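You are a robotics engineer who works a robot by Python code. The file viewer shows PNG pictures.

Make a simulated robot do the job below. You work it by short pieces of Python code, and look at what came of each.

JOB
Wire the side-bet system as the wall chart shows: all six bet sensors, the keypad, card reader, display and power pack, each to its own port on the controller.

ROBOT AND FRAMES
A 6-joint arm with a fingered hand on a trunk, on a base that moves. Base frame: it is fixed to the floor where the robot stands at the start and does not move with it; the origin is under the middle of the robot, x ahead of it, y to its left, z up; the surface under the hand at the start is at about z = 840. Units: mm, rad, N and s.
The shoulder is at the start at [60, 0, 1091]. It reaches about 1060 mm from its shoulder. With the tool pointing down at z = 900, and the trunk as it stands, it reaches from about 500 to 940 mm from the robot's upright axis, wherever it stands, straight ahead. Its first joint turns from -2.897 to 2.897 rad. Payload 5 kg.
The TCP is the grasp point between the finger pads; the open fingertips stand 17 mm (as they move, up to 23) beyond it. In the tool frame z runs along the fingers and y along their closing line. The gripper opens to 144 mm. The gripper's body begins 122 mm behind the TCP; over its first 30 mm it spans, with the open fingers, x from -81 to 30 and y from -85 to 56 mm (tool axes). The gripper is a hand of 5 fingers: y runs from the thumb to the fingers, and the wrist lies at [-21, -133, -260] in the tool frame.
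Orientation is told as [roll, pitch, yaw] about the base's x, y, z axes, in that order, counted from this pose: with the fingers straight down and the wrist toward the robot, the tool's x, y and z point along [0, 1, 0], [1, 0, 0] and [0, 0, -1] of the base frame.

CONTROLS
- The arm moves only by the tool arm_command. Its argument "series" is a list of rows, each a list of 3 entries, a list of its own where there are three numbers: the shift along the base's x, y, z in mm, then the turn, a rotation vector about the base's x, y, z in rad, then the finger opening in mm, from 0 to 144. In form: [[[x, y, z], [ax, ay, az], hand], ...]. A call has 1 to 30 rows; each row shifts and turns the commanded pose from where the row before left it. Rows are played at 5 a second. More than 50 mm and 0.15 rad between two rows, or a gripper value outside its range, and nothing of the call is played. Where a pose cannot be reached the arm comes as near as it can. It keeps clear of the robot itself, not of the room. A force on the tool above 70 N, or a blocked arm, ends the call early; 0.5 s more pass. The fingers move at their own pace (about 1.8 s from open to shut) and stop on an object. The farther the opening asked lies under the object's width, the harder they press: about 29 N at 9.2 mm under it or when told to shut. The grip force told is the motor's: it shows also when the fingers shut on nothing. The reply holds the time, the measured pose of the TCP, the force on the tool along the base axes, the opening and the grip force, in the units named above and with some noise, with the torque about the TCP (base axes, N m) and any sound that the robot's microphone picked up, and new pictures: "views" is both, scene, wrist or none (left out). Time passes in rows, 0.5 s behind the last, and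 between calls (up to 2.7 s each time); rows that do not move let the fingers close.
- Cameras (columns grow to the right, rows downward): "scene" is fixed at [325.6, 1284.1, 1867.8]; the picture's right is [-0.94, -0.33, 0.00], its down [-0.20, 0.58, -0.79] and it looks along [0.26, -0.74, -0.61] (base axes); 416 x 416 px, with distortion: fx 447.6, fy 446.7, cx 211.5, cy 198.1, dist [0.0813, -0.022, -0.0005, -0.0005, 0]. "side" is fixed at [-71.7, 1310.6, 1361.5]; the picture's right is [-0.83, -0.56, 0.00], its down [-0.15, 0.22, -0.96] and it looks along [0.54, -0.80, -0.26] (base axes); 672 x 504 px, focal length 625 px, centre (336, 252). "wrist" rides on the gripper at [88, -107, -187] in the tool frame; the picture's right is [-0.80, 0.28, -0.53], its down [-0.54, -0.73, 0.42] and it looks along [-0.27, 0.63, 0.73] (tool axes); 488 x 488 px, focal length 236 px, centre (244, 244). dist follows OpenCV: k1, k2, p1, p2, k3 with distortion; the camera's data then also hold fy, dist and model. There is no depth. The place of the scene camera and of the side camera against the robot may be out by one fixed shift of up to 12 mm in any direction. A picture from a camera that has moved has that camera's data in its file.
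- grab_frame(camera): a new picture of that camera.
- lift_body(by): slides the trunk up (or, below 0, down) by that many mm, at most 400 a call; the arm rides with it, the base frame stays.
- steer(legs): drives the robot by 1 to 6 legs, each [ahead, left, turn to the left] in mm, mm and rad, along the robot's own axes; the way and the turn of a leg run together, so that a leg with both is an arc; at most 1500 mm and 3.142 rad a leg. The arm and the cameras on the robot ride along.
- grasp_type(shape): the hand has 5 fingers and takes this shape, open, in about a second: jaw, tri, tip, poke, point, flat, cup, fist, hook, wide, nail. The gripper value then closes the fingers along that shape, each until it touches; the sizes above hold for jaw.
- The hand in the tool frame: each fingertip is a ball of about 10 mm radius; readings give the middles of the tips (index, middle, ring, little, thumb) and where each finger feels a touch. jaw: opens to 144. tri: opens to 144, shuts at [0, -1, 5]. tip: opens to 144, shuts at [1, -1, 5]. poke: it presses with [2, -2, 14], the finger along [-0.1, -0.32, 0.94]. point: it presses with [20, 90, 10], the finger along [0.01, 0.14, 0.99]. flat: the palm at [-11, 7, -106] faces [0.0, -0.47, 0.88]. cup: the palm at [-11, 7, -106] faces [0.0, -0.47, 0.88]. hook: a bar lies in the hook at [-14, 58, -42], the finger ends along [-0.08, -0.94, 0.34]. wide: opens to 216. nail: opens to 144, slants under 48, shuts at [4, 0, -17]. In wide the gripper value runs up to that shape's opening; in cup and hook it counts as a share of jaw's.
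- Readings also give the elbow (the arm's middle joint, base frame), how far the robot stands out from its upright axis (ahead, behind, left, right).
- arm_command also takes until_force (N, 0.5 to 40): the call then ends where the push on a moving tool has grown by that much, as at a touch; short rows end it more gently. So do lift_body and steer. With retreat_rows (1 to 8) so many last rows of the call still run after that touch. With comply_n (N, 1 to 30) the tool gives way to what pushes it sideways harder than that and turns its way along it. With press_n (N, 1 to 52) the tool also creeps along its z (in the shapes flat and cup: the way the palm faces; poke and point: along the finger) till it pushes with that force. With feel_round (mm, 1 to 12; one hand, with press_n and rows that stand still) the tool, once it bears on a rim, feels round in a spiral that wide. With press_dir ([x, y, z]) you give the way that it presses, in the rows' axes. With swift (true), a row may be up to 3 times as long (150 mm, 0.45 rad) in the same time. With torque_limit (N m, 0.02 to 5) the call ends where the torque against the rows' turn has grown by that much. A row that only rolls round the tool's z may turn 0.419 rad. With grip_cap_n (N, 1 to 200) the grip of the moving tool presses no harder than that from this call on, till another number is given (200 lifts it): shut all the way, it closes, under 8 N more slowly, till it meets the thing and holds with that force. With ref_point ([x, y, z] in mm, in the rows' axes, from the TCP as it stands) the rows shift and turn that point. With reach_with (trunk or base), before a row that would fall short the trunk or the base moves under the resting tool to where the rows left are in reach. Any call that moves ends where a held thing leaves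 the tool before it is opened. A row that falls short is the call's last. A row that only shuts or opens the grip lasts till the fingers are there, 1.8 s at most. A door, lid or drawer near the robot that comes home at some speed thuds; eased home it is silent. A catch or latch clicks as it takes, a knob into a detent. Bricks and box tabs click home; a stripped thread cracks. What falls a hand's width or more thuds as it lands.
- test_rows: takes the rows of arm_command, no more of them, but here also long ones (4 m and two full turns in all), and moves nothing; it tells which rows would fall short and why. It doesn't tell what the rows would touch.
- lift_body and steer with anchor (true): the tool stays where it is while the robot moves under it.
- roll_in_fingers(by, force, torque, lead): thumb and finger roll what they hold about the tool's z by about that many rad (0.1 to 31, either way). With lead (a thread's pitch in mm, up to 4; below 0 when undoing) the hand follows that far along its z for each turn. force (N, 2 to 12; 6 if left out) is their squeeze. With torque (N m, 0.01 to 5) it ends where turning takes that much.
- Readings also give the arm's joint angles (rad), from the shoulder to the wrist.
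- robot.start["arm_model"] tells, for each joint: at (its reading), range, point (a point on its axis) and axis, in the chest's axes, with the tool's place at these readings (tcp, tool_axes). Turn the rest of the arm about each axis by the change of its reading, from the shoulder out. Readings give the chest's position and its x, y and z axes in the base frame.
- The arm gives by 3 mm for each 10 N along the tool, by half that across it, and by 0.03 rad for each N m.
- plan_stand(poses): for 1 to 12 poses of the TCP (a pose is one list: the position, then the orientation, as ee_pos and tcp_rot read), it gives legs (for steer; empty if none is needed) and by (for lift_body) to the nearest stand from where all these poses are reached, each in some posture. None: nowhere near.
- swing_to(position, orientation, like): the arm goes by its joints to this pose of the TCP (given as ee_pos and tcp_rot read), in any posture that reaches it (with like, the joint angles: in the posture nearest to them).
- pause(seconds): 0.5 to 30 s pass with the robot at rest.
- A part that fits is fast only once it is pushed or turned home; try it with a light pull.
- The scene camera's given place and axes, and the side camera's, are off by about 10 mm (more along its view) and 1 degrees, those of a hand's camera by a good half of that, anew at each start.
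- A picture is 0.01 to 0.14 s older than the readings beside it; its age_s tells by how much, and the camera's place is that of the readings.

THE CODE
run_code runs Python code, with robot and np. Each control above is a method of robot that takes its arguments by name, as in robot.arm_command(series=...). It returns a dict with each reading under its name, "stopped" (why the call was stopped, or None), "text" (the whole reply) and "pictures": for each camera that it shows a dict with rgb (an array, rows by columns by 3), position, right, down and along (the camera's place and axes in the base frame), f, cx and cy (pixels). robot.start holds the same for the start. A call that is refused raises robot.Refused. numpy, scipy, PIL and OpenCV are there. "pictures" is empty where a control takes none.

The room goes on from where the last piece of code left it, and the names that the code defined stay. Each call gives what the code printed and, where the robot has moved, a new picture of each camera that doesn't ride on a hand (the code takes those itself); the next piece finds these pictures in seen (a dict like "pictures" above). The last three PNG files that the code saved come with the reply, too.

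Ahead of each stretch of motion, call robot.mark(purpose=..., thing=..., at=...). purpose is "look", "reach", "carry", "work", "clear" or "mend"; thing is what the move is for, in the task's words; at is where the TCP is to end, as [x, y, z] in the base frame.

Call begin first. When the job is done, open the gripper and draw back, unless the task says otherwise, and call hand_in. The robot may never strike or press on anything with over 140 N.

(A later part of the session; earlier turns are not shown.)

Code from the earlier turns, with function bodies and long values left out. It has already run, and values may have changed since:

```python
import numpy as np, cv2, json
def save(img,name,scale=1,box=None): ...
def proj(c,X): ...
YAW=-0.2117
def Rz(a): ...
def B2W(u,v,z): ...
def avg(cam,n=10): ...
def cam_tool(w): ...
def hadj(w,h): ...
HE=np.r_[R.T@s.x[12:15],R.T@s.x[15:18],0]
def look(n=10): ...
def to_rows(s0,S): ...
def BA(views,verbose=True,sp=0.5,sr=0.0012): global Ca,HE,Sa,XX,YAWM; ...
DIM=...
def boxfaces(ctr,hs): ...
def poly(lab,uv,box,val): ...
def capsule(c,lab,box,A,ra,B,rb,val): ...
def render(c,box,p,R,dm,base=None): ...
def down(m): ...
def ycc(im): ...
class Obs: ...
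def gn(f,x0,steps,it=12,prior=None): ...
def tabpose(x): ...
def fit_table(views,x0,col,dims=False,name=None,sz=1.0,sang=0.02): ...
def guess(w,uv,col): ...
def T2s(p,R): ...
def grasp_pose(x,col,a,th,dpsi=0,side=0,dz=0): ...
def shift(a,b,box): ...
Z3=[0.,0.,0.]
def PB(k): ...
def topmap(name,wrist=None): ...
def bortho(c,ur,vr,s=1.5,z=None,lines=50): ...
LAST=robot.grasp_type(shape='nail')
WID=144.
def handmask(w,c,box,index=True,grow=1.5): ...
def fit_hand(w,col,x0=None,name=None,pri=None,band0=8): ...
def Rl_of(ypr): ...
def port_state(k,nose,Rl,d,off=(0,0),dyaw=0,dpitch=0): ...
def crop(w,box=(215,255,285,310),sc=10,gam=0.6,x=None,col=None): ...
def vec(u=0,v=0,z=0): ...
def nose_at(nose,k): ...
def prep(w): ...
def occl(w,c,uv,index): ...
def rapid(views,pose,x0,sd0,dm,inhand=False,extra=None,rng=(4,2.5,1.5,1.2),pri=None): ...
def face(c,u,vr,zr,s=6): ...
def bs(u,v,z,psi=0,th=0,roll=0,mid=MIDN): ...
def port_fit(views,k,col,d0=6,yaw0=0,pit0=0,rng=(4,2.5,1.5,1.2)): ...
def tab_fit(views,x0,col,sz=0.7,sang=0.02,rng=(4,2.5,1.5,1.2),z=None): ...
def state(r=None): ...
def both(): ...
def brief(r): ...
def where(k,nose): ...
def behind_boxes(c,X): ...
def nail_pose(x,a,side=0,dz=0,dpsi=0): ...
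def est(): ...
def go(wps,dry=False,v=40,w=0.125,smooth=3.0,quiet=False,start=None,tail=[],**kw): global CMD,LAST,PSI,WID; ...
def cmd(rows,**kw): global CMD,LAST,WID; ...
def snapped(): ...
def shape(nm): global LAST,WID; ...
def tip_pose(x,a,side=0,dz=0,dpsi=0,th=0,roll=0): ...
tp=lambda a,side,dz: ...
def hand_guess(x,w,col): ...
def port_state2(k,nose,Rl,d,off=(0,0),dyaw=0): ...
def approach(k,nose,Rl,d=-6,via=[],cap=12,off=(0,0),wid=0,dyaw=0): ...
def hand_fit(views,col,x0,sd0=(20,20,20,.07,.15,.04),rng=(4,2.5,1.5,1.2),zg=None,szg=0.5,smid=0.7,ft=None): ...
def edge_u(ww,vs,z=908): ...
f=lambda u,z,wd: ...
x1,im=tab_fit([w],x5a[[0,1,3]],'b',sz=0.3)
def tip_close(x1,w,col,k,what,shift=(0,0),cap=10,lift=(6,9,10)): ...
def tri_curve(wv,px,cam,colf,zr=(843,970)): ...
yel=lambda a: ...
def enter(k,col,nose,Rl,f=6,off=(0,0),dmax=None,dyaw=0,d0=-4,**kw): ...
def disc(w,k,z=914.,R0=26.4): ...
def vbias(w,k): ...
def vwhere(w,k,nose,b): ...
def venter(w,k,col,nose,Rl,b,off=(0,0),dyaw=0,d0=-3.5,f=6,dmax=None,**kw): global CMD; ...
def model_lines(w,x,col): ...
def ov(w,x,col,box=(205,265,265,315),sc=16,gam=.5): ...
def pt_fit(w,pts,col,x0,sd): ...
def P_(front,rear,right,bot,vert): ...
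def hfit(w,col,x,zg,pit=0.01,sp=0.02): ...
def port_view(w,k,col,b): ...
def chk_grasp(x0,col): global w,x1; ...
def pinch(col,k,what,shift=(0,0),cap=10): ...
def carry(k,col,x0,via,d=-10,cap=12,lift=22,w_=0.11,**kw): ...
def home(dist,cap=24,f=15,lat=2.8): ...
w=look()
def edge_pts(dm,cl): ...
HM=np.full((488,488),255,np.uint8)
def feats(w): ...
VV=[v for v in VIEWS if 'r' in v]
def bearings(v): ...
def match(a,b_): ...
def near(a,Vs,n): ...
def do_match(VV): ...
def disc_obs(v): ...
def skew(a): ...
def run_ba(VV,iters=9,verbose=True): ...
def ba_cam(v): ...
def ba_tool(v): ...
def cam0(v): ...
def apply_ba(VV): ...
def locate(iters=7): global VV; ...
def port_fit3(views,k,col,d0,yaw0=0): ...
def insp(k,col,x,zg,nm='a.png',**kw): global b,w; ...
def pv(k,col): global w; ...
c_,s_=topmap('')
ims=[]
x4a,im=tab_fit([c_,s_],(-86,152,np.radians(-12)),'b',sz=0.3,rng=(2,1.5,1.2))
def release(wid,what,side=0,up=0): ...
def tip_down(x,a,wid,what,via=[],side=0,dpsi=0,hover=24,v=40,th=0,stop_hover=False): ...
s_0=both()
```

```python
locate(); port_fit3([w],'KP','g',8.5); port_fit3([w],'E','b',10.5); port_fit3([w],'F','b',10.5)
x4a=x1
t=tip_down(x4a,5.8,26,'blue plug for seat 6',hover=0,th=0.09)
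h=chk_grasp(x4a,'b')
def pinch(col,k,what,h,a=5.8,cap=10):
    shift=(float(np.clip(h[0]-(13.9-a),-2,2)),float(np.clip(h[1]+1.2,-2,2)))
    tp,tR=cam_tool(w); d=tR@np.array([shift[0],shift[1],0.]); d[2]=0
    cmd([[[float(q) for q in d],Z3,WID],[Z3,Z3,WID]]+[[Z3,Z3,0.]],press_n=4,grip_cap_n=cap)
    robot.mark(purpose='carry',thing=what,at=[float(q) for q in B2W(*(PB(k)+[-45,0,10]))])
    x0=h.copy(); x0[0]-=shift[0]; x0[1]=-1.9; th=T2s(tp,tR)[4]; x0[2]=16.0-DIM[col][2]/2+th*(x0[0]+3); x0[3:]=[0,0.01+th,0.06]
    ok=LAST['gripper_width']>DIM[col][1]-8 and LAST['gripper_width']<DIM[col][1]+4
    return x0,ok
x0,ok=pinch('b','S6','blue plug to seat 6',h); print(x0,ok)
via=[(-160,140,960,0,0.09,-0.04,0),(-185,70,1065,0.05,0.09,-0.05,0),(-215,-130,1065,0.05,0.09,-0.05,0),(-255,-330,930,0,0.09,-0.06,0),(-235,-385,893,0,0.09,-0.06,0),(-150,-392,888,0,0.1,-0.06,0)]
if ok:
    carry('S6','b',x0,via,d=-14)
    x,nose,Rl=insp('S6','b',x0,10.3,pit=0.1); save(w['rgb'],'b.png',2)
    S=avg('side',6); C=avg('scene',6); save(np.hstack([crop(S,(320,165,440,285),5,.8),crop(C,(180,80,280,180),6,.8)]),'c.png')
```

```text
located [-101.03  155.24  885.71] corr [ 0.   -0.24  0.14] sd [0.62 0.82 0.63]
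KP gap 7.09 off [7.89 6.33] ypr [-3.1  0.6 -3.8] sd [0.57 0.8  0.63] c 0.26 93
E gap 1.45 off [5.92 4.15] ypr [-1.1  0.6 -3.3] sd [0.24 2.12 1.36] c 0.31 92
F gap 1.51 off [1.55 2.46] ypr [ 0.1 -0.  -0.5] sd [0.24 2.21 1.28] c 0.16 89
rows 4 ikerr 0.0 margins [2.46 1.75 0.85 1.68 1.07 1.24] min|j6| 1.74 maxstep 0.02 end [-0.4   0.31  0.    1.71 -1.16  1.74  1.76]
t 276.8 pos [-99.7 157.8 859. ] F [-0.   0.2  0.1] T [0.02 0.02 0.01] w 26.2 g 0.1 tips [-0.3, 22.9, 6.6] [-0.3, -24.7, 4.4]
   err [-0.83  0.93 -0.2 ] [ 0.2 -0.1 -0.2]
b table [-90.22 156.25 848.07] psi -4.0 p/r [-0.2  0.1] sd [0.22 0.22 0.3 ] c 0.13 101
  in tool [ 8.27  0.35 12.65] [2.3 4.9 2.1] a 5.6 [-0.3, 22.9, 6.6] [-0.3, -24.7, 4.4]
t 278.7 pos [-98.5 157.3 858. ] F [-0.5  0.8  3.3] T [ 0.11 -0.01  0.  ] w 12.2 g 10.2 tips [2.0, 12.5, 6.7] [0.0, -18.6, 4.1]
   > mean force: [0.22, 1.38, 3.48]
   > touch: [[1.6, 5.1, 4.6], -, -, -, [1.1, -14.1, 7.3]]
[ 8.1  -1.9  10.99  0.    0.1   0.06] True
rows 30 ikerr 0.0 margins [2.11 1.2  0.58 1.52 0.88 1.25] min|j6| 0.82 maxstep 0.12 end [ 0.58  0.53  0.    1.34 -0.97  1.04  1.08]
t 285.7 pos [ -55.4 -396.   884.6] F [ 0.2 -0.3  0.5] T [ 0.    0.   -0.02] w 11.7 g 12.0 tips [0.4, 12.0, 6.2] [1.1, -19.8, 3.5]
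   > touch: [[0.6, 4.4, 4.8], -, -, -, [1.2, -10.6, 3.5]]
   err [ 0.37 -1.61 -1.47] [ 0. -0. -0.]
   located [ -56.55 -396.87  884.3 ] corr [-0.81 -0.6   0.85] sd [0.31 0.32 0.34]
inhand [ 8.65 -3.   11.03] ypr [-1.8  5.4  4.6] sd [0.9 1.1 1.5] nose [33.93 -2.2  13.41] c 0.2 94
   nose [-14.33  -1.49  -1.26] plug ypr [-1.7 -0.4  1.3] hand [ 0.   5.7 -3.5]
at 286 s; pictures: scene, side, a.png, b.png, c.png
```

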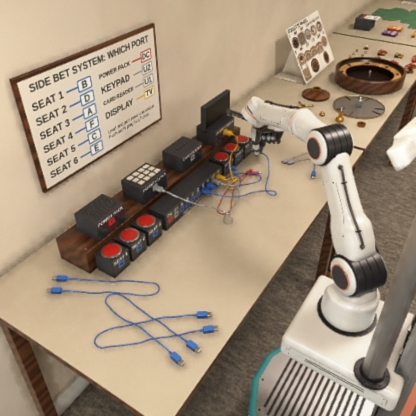

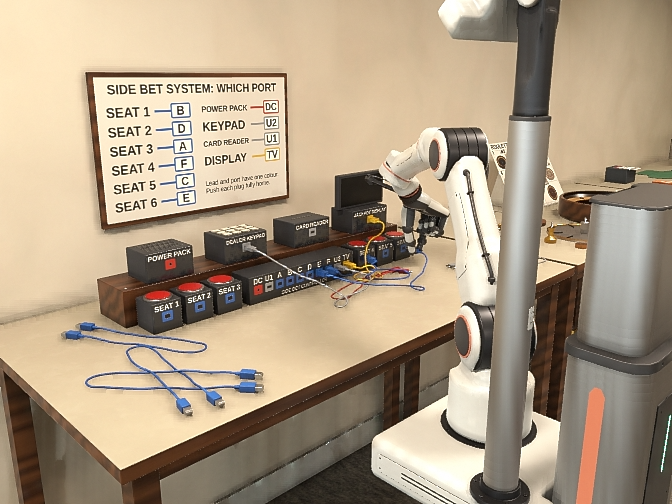

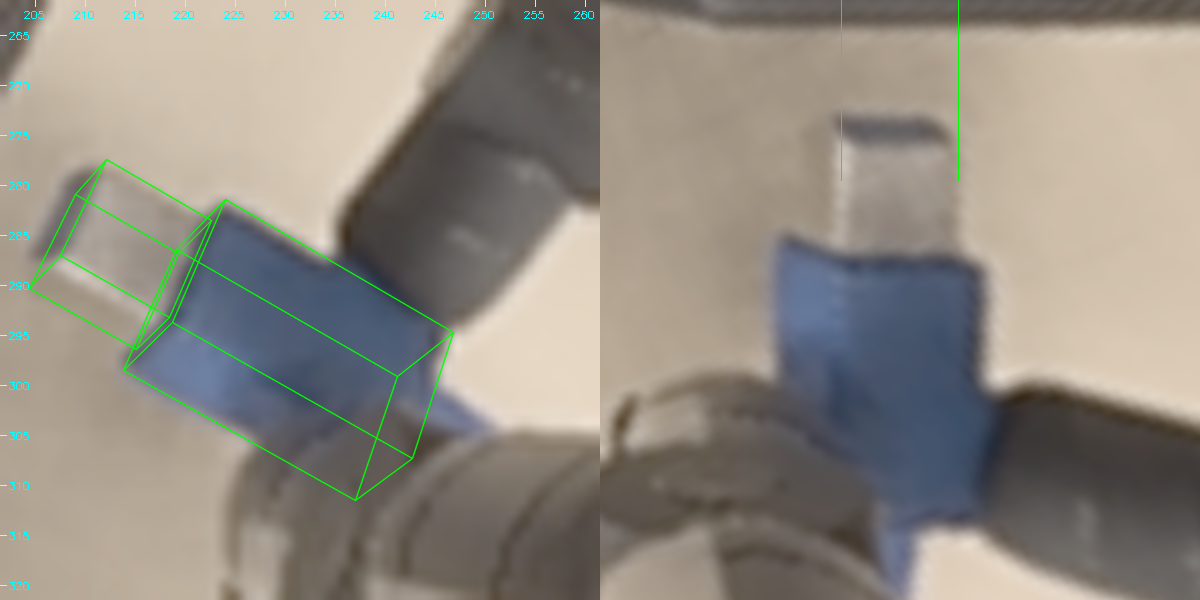

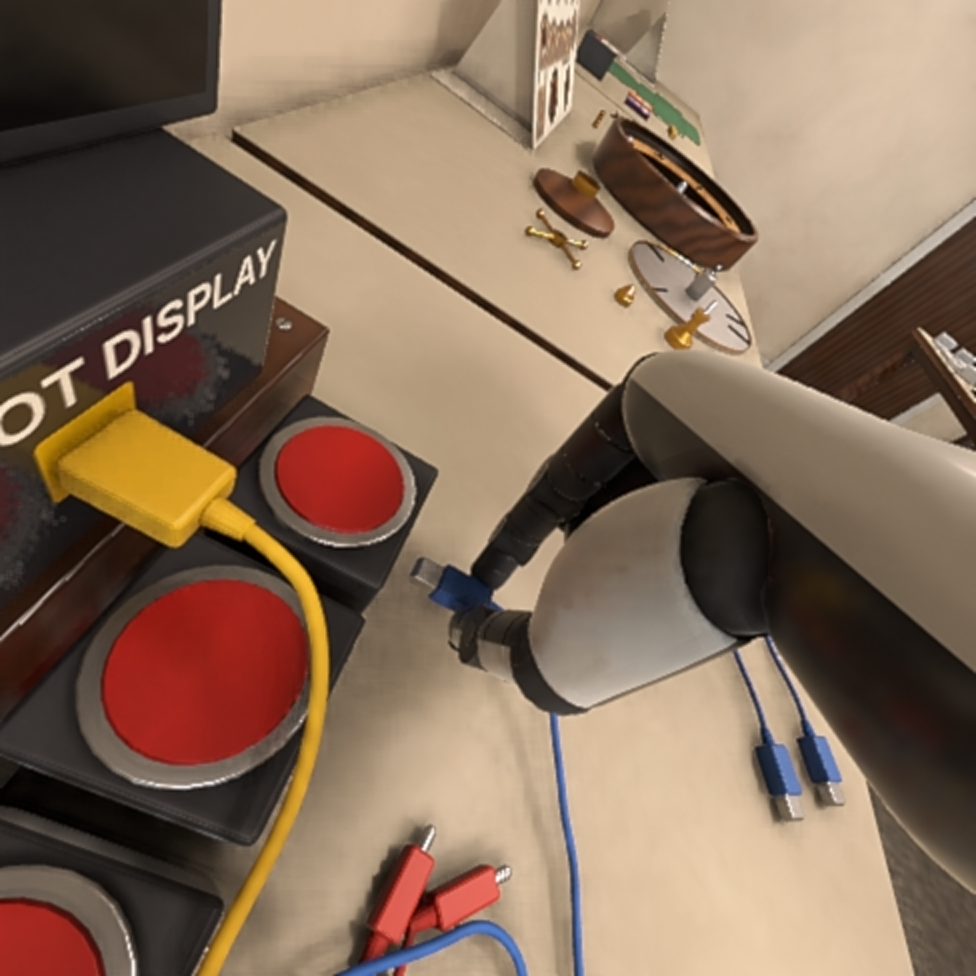

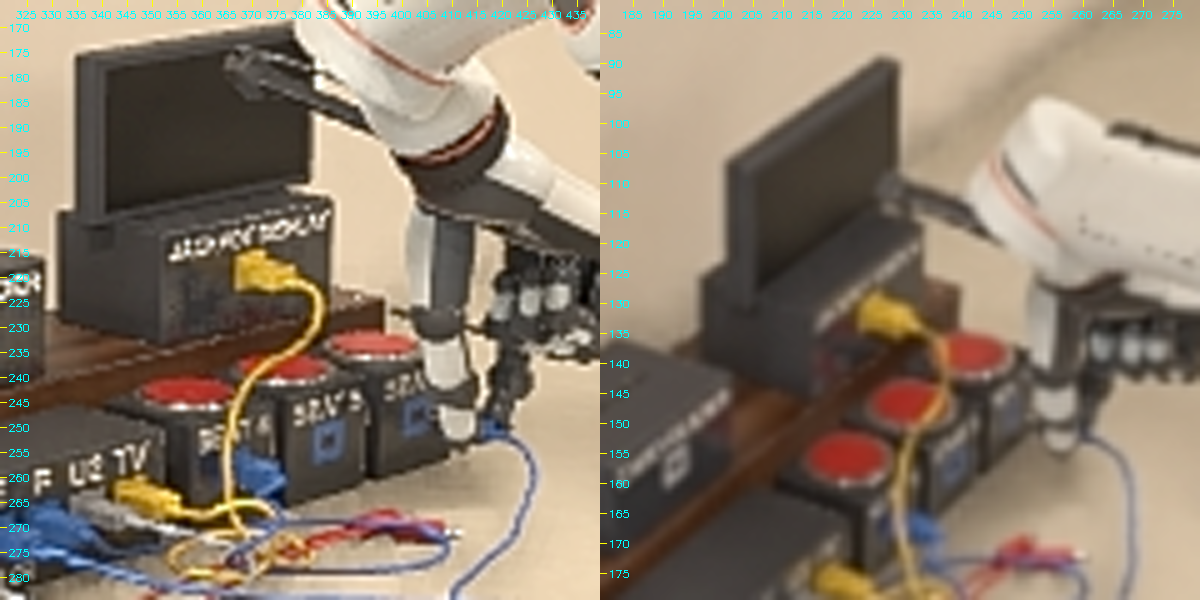

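```python
port_fit([w],'DP','y',d0=7)
def fixyaw(x,col,dy=0.047):
    x=x.copy(); x[3]+=dy; Rl=Rl_of(x[3:]); nose=x[:3]+Rl[:,0]*(DIM[col][0]/2+DIM[col][3]); nose[1]+=dy*12
    return x,nose,Rl
xf,nose,Rl=fixyaw(x,'b')
venter(w,'S6','b',nose,Rl,(0,0),off=(0.2,0.4),dyaw=0,d0=-5,f=5.5,grip_cap_n=18)
x,nose,Rl=insp('S6','b',x,10.3,pit=0.1)
```

```text
DP gap 1.93 off [-0.3   0.73] ypr [-2.7  0.3 -3. ] sd [0.19 0.23 0.34] [0.5 0.9 1. ] c 0.19 75
t 288.2 pos [ -43.  -393.1  885. ] F [-2.8 -1.   0.6] T [-0.01  0.06  0.01] w 12.2 g 17.9 tips [0.8, 13.3, 5.0] [-0.3, -17.6, 3.8]
   > touch: [[0.9, 5.8, 5.1], -, -, -, [0.0, -10.2, 3.6]]
   > stopped in row 10: the force on the tool changed by as much as was asked; the commanded pose now lies on the row's line, as far along as the tool got
   located [ -43.29 -393.64  886.08] corr [-0.19 -1.27 -0.17] sd [0.16 0.23 0.31]
inhand [ 7.83 -2.61 11.  ] ypr [1.  5.9 4.2] sd [1.1 1.1 1.5] nose [33.1  -3.06 13.62] c 0.18 69
   nose [-1.87  1.75  0.03] plug ypr [-0.1  0.5 -0.4] hand [-1.   5.5 -4.5]
at 288 s; pictures: scene, side, a.png
```

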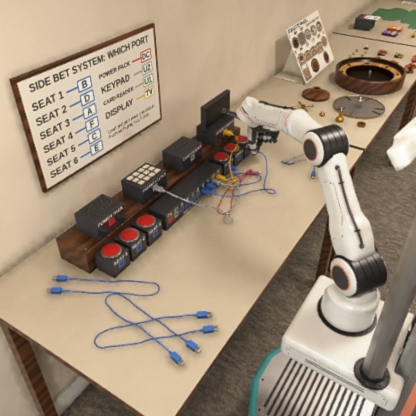

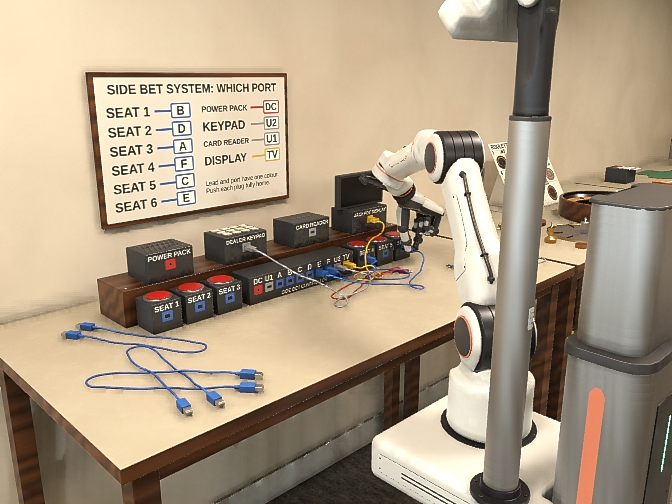

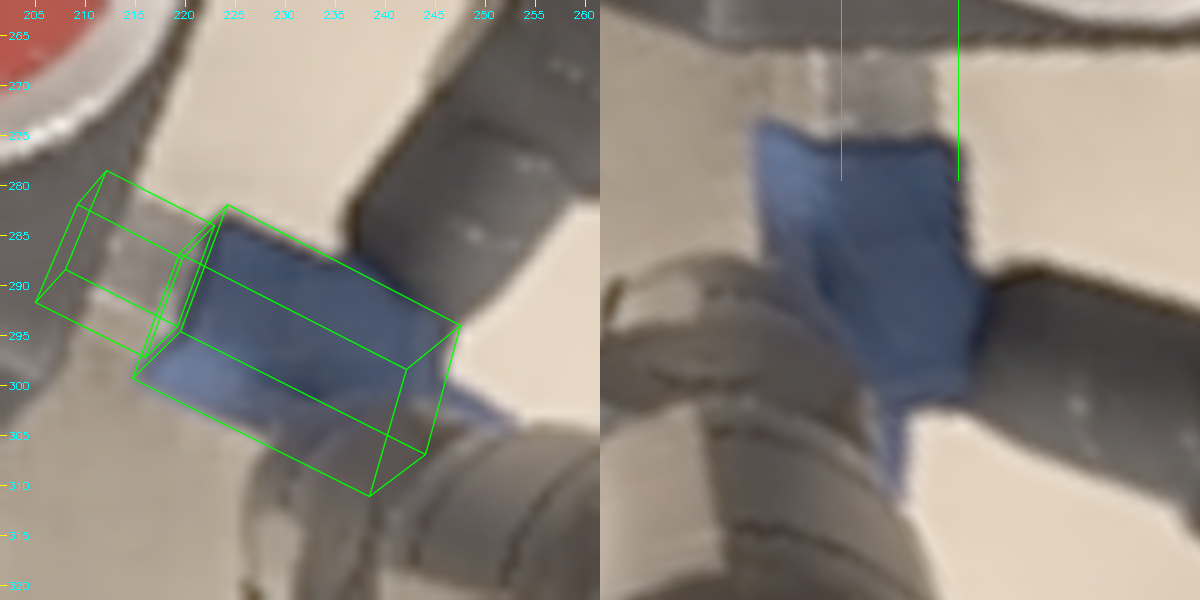

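```python
def probe(dv,dz,back=1.8,f=5.5,n=9,dpsi=0):
    cmd([[vec(-back,dv*.4,dz*.4),[0,0,dpsi/2],0.],[vec(0,dv*.6,dz*.6),[0,0,dpsi/2],0.]]+[[vec(1.6),Z3,0.]]*n,until_force=f)
probe(-1.8,0.2,f=7)
x,nose,Rl=insp('S6','b',x,10.3,pit=0.1)
```

```text
t 290.6 pos [ -36.2 -394.7  886.3] F [-4.6  0.5 -0.7] T [-0.02 -0.02 -0.01] w 12.4 g 17.9 tips [2.3, 11.5, 4.4] [-0.5, -16.2, 3.2]
   > touch: [[0.4, 8.4, 3.9], -, -, -, [0.2, -7.9, 4.1]]
   > stopped in row 10: the force on the tool changed by as much as was asked; the commanded pose now lies on the row's line, as far along as the tool got
   located [ -36.51 -396.29  886.36] corr [-0.49 -0.11 -0.07] sd [0.16 0.22 0.24]
inhand [ 7.95 -2.88 11.1 ] ypr [-8.   5.7  3.5] sd [1.6 1.1 1.6] nose [32.97  0.65 13.64] c 0.22 33
   nose [ 4.69 -4.53  0.48] plug ypr [-8.9 -0.2 -0.1] hand [-0.9  5.4 -4.4]
at 291 s; pictures: scene, side, a.png
```

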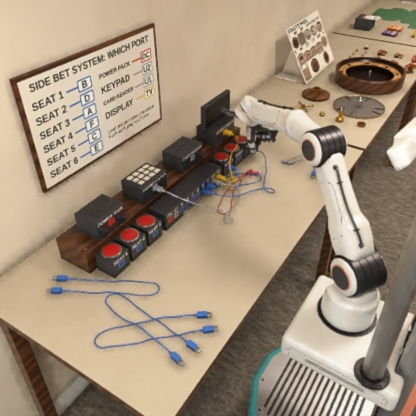

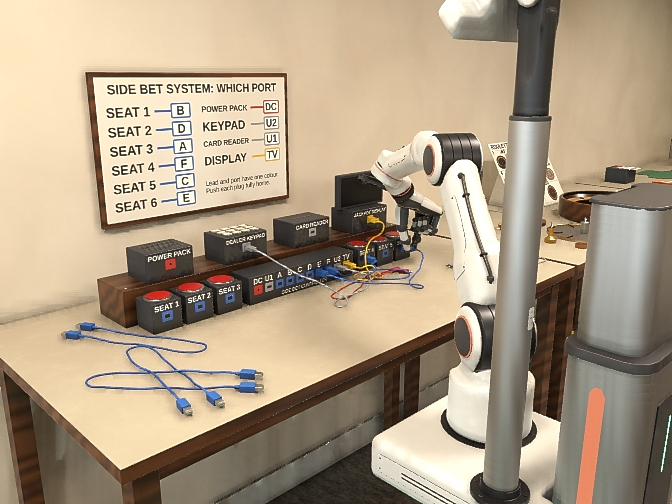

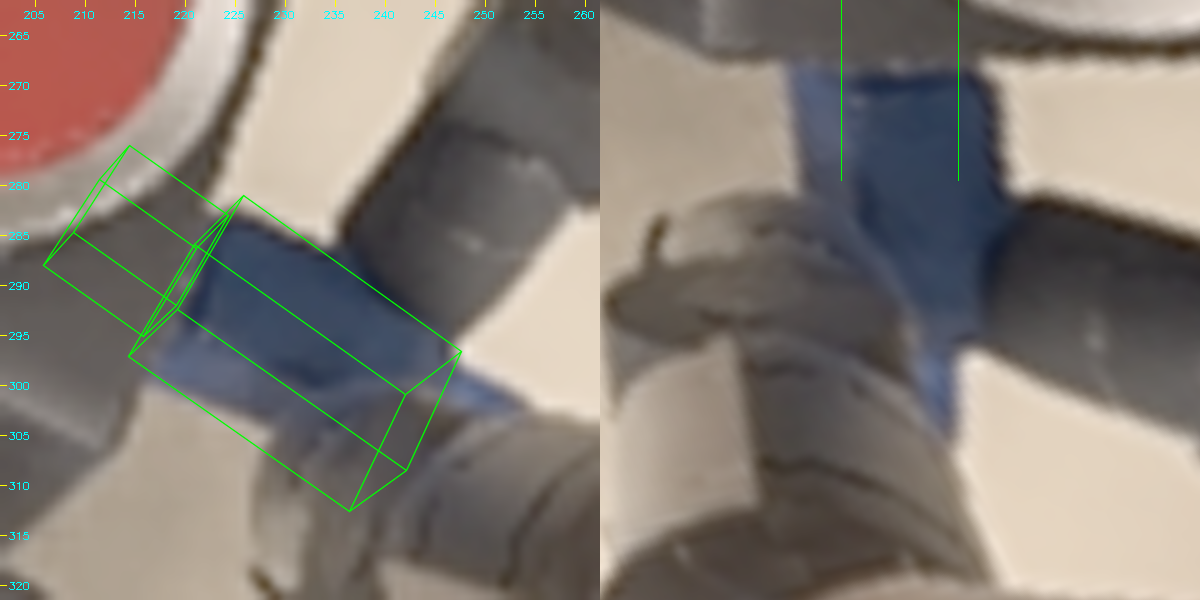

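```python
def home(lat=5,down=3,dist=16,f=17,cap=26):
    n=int(np.ceil(dist/1.5))
    rows=[[vec(0,lat*.4,-down*.25),Z3,0.],[vec(1.0,lat*.3,-down*.3),Z3,0.],[vec(1.5,lat*.2,-down*.25),Z3,0.],[vec(1.5,lat*.1,-down*.2),Z3,0.]]+[[vec(1.5,0.12,-0.12),Z3,0.]]*(n-3)
    cmd(rows,until_force=f,grip_cap_n=cap); return snapped()
print(home(lat=6.3,down=2.6,f=16)); pv('S6','b')
```

```text
t 293.7 pos [ -29.4 -391.7  884.1] F [-6.6 -2.7  2.1] T [-0.05 -0.01 -0.06] w 9.7 g 26.5 tips [0.8, 11.9, 4.5] [-0.5, -14.9, 2.9]
   > touch: [[0.8, 8.8, 4.7], -, -, -, [0.3, -6.9, 4.4]]
   > heard: snap
   > stopped in row 12: the force on the tool changed by as much as was asked; the commanded pose now lies on the row's line, as far along as the tool got
True
   located [ -29.67 -392.42  884.39] corr [-0.34 -0.52  0.57] sd [0.16 0.21 0.23]
at 294 s; pictures: scene, side, a.png
```

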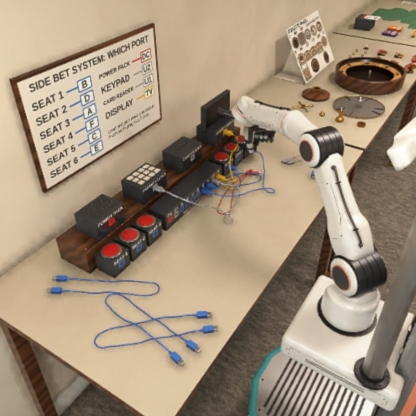

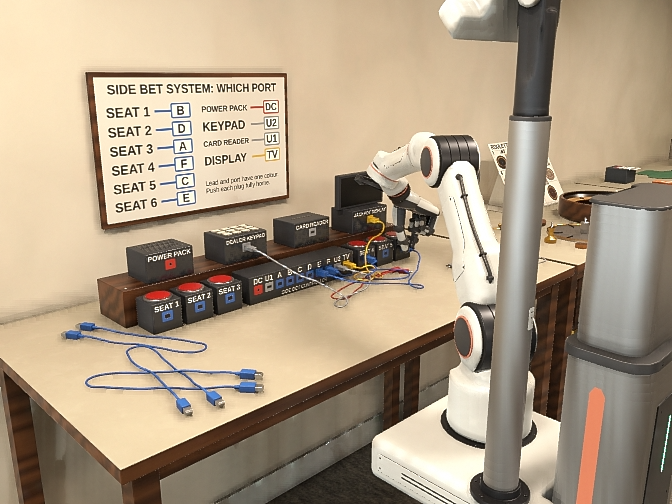

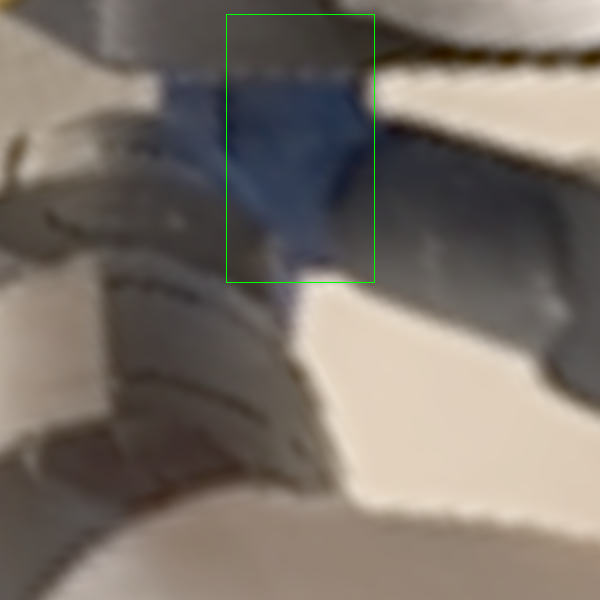

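```python
release(26,'blue plug in seat 6',side=0,up=0.5)
s_0=both()
robot.mark(purpose='reach',thing='grey plug for the card reader lead',at=[float(q) for q in B2W(-186,-443,836)])
go([(s_0[0]-3,s_0[1],s_0[2]+20,s_0[3],0.08,-0.04,28,12),(-100,-410,922,0.35,0.03,-0.02,40,30),(-185,-440,925,0.95,0,0,50)],smooth=2)
w=look(); locate(); save(w['rgb'],'a.png',2)
c_,s_=topmap(''); save(bortho(hadj(w,HE),(-400,0),(-720,-200),s=2.5),'b.png')
port_fit([w],'S6','b',d0=10.5)
```

```text
t 295.4 pos [ -28.8 -386.4  884.1] F [0.5 0.4 0.1] T [0.03 0.02 0.  ] w 27.5 g 0.0 tips [0.3, 23.9, 6.7] [0.9, -24.1, 4.1]
rows 12 ikerr 0.0 margins [1.87 1.47 1.08 1.85 1.71 1.92] min|j6| 0.76 maxstep 0.27 end [ 0.99  0.35  0.    1.47  0.11  0.85 -0.77]
t 298.3 pos [-185.1 -439.7  924. ] F [ 0.7  0.5 -0.1] T [-0.03  0.   -0.02] w 49.4 g 0.1 tips [-0.4, 33.4, 6.3] [0.6, -36.0, 3.4]
   err [ 0.16 -1.01 -0.38] [ 0.1 -0.  -0.3]
   located [-184.92 -440.06  924.48] corr [ 0.17  1.18 -0.36] sd [0.48 0.31 0.56]
S6 gap 0.2 off [1.28 0.  ] ypr [ 2.3 -0.3  2.7] sd [0.98 0.4  0.59] [1.6 2.6 1.5] c 0.21 77
at 298 s; pictures: scene, side, a.png, b.png
```

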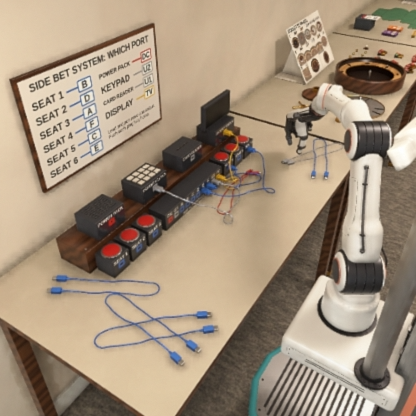

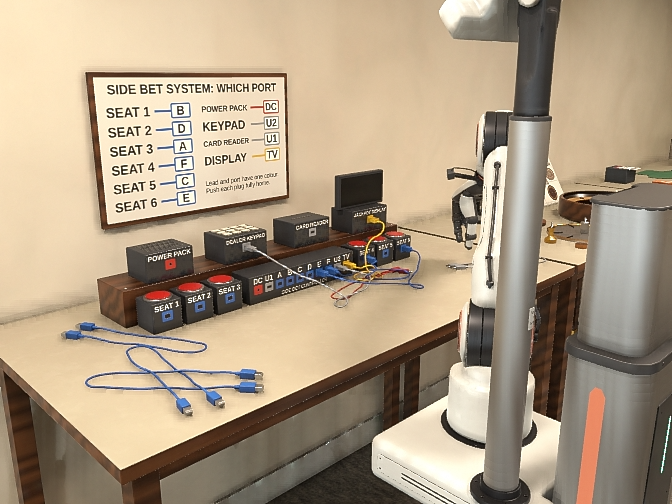

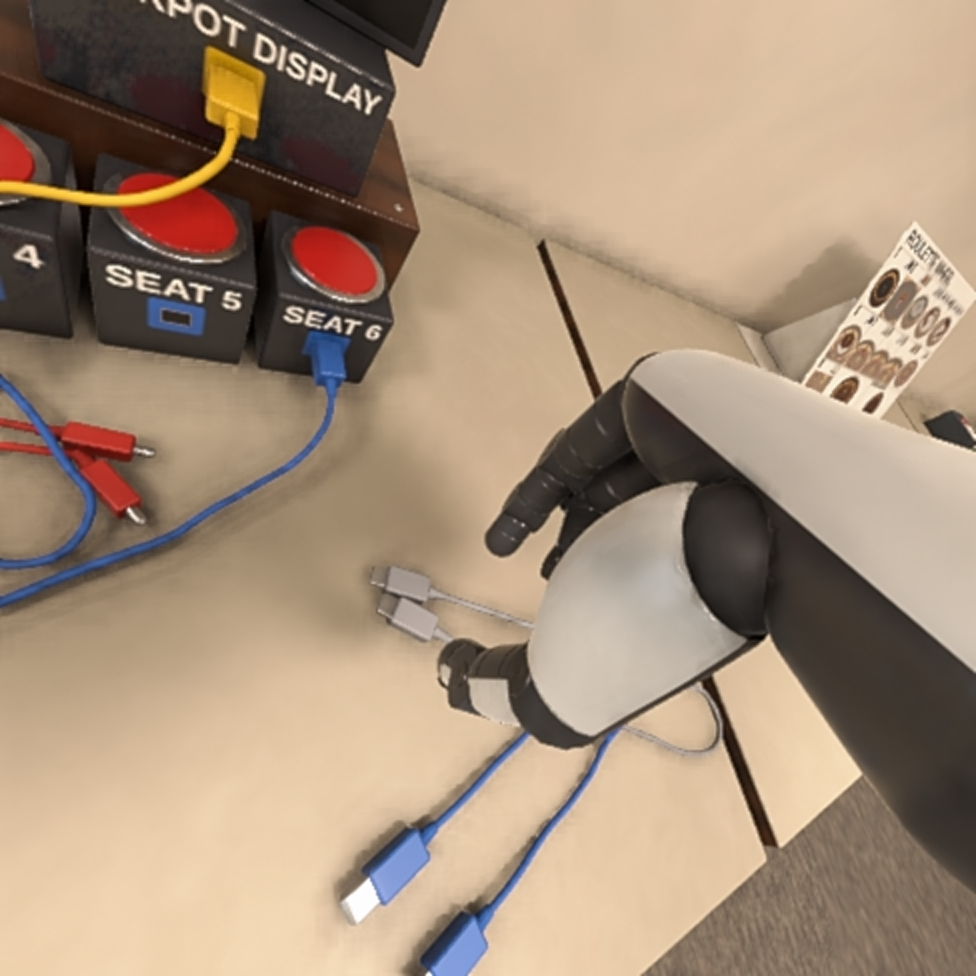

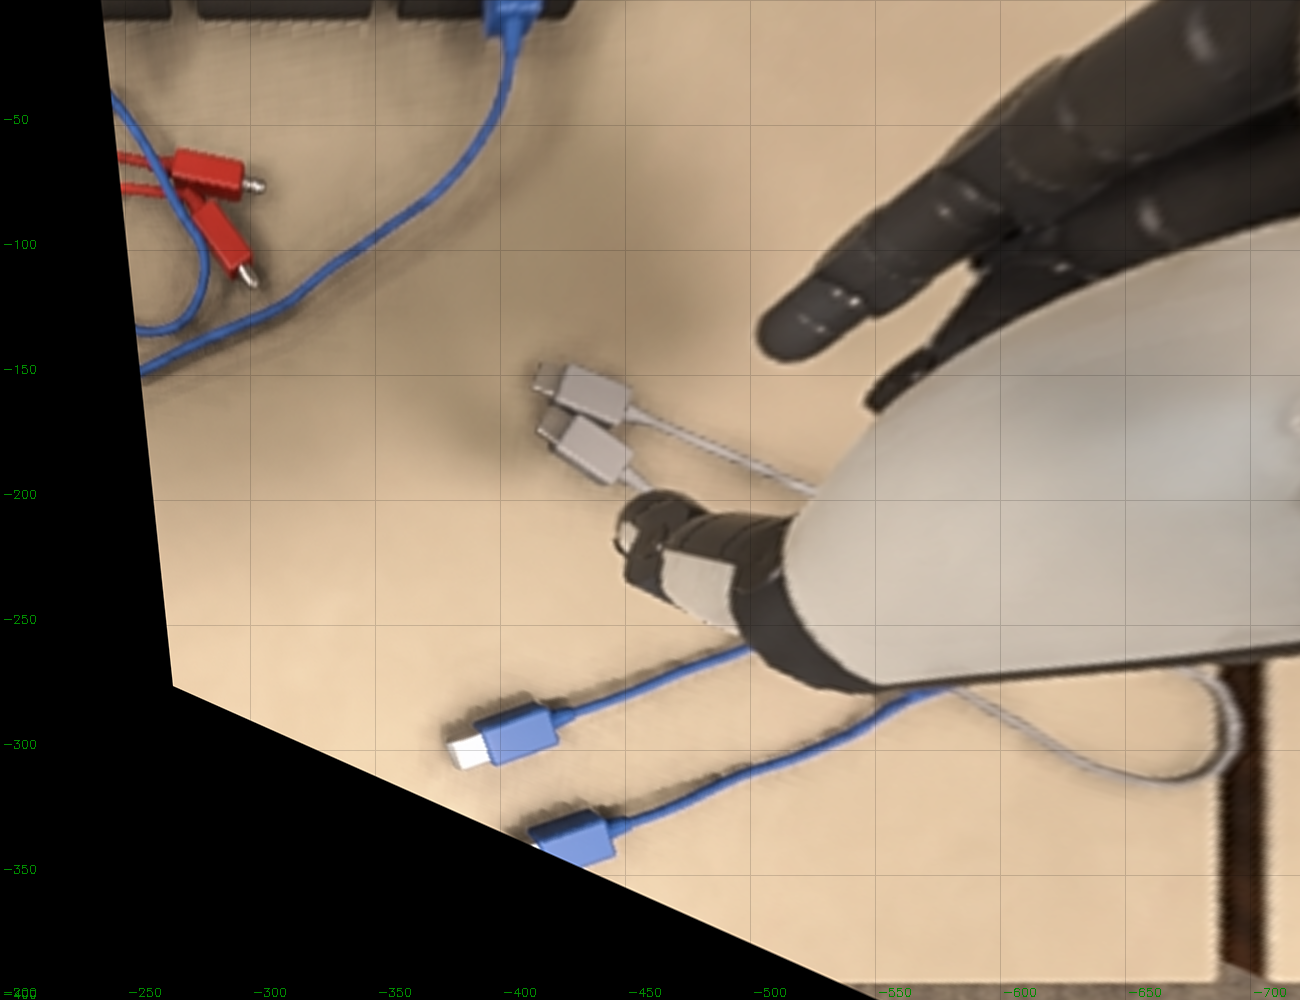

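```python
g=guess(w,(207,310),'g'); xGb,im=tab_fit([w],(g[0],g[1],np.radians(56)),'g',sz=0.3)
g=guess(w,(204,292),'g'); xGa,im2=tab_fit([w],(g[0],g[1],np.radians(71)),'g',sz=0.3); save(np.hstack([im,im2]),'a.png')
ims=[]
for v in VV:
    c=hadj(v,HE); X=B2W(-250,-580,843); q=proj(c,X[None])[0]; d=np.linalg.norm(X-c['position'])
    if (X-c['position'])@c['along']>0 and (q>25).all() and (q<463).all() and HM[int(q[1]),int(q[0])] and d<900: ims.append((d,v))
ims.sort(key=lambda a:a[0]); print([(round(d),v['r']['time']) for d,v in ims])
save(np.hstack([bortho(hadj(v,HE),(-360,-130),(-720,-480),s=2.2,z=843,lines=500) for d,v in ims[:2]]+[bortho(c_,(-360,-130),(-720,-480),s=2.2,z=843,lines=500)]),'b.png')
save(crop(w,(290,340,370,390),12,.8),'c.png')
```

```text
g table [-180.67 -435.85  845.91] psi 54.7 p/r [-0.3 -0.1] sd [0.14 0.22 0.3 ] c 0.19 127
g table [-159.19 -435.69  845.87] psi 67.3 p/r [-0.1 -0.1] sd [0.16 0.28 0.3 ] c 0.2 125
[(607, 10.0), (622, 24.0), (661, 35.1), (662, 30.9), (680, 170.6), (709, 3.4), (894, 106.4), (898, 276.8)]
at 298 s; pictures: a.png, b.png, c.png
```

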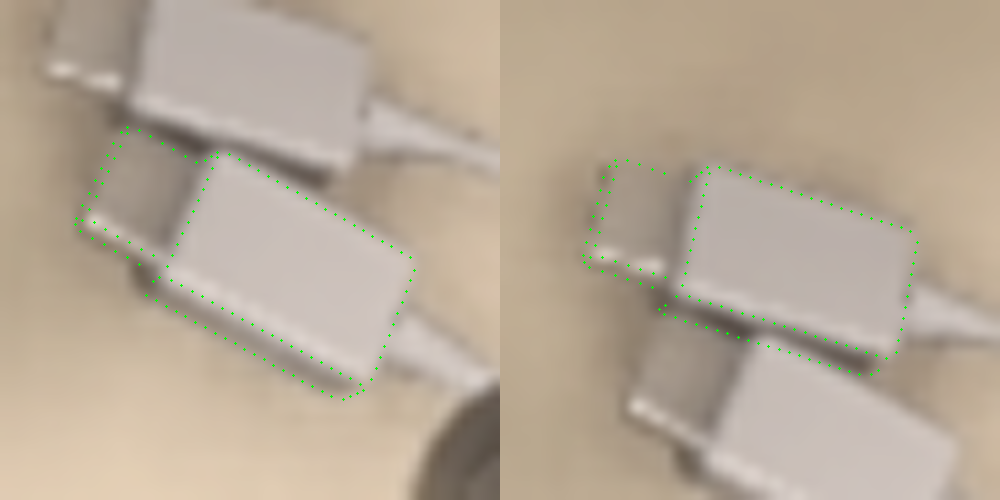

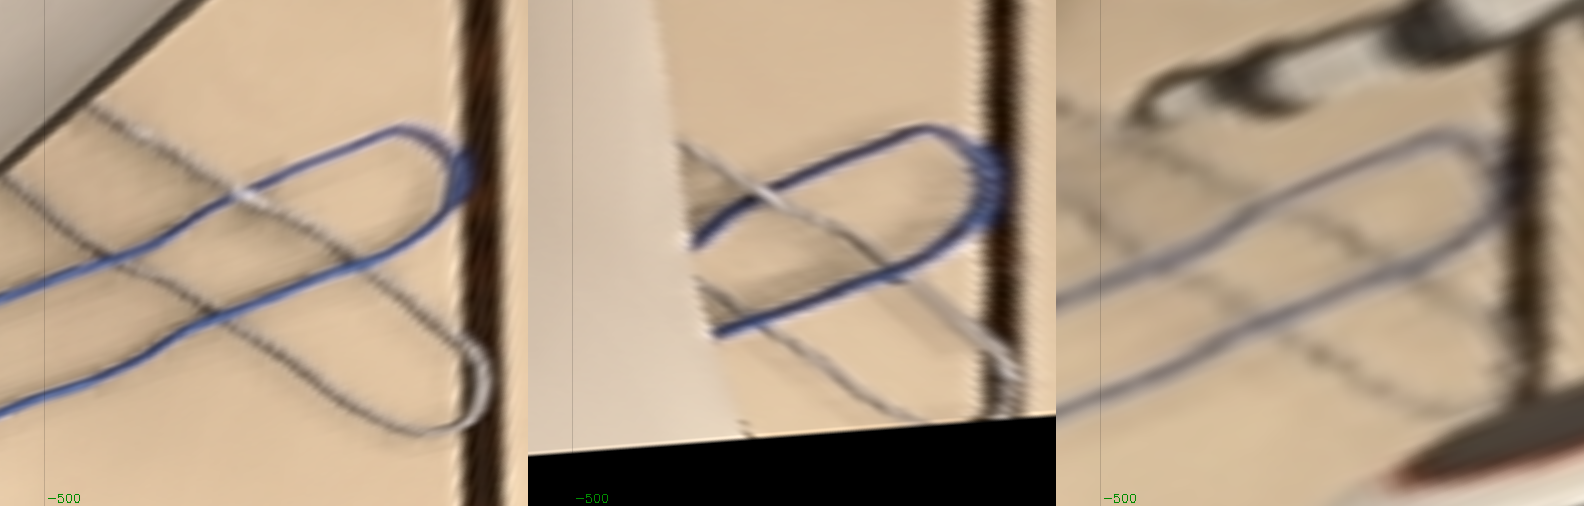

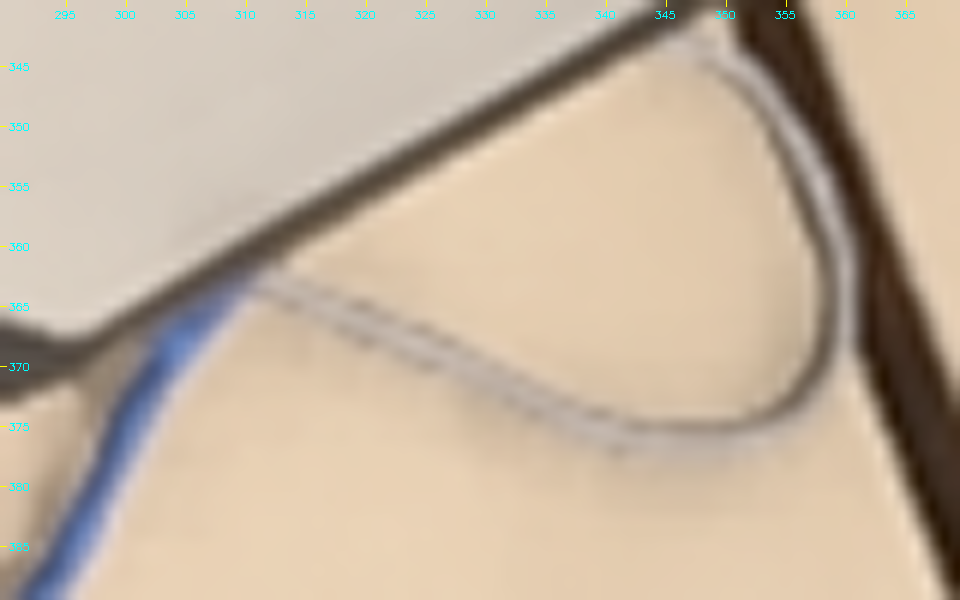

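```python
t=tip_down(xGa,-21,11,'front grey plug, to draw it clear of its twin',side=-5.3,hover=26)
w=look(); x1,im=tab_fit([w],xGa[[0,1,3]],'g',sz=0.3); print(hand_guess(x1,w,'g'))
save(crop(w,(170,230,300,350),7),'a.png')
```

```text
rows 8 ikerr 0.0 margins [1.83 1.53 1.1  2.51 1.95 1.8 ] min|j6| 0.85 maxstep 0.14 end [ 1.04  0.53  0.    1.38  0.35  0.87 -1.2 ]
t 300.4 pos [-167.4 -469.3  858.5] F [-0.2 -0.2  0.3] T [-0.01 -0.02 -0.02] w 11.6 g 0.0 tips [1.4, 12.4, 5.9] [-0.2, -14.8, 2.7]
   err [ 0.5  -0.76 -0.73] [0.2 0.  0.4]
g table [-158.77 -436.27  845.84] psi 64.9 p/r [-0.1  0.1] sd [0.18 0.2  0.29] c 0.19 113
[35.05 -5.86 12.73 -0.04  0.    0.02]
at 300 s; pictures: scene, side, a.png
```

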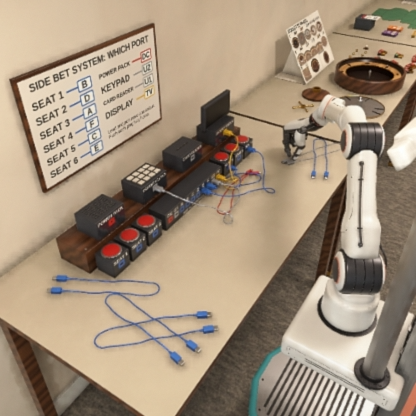

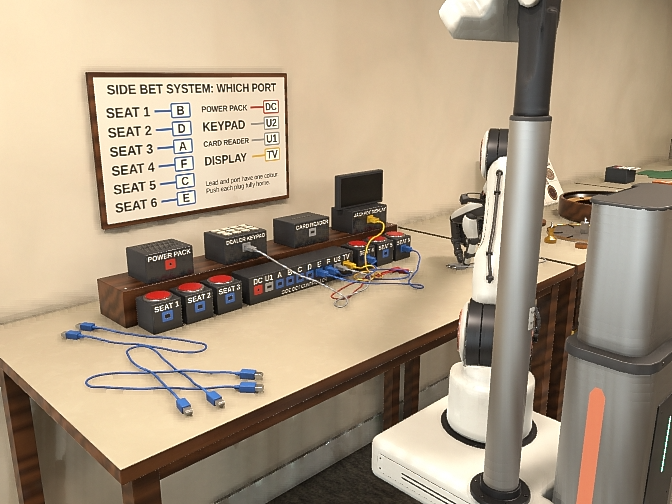

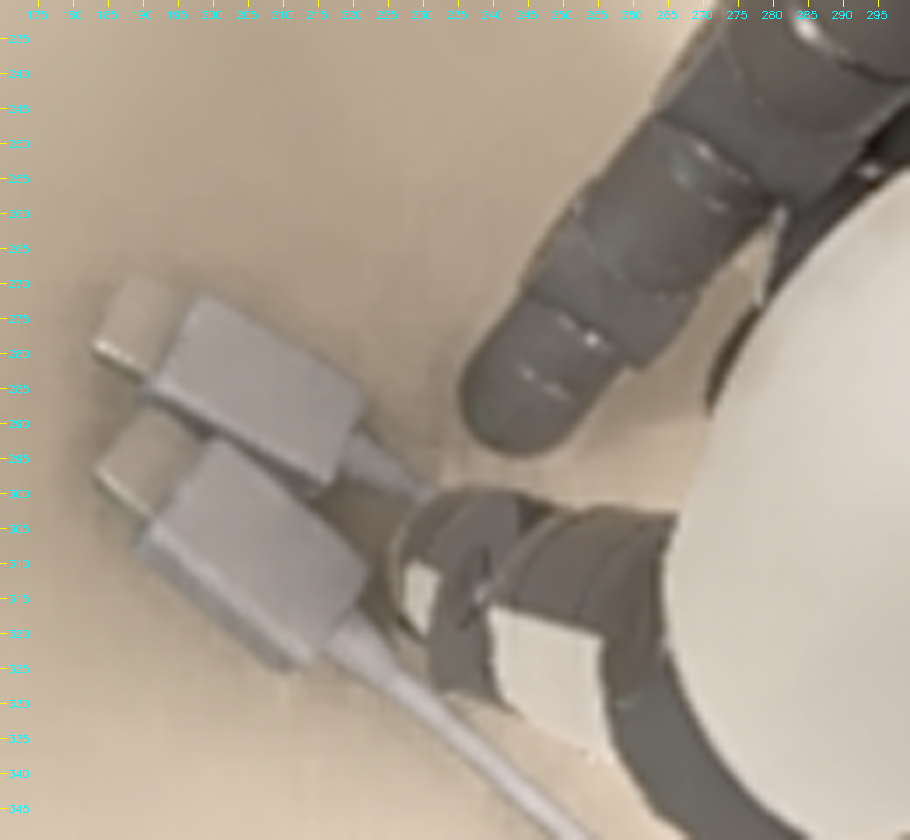

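```python
robot.mark(purpose='work',thing='slide the front grey plug clear of its twin',at=[float(q) for q in B2W(-75,-512,858)])
R_=lambda a:[0,0,a]
cmd([[Z3,Z3,10.],[vec(7,3),Z3,6.],[vec(7,5),Z3,0.],[vec(8,0),Z3,0.],[vec(14,-6),R_(-0.04),0.],[vec(18,-11),R_(-0.06),0.],[vec(18,-13),R_(-0.06),0.],[vec(14,-13),R_(-0.06),0.],[vec(7,-8),R_(-0.03),0.]],press_n=3,grip_cap_n=6)
PSI=both()[3]
w=look(); save(w['rgb'],'a.png',2); c_,s_=topmap('')
save(np.hstack([bortho(hadj(w,HE),(-360,0),(-720,-340),s=1.8),bortho(c_,(-360,0),(-720,-340),s=1.8)]),'b.png')
```

```text
t 302.7 pos [ -73.3 -511.3  858.6] F [-1.   0.6  1.1] T [0.03 0.05 0.01] w 0.1 g 5.4 tips [2.0, 5.1, 5.5] [-0.2, -8.4, 5.5]
at 303 s; pictures: scene, side, a.png, b.png
```

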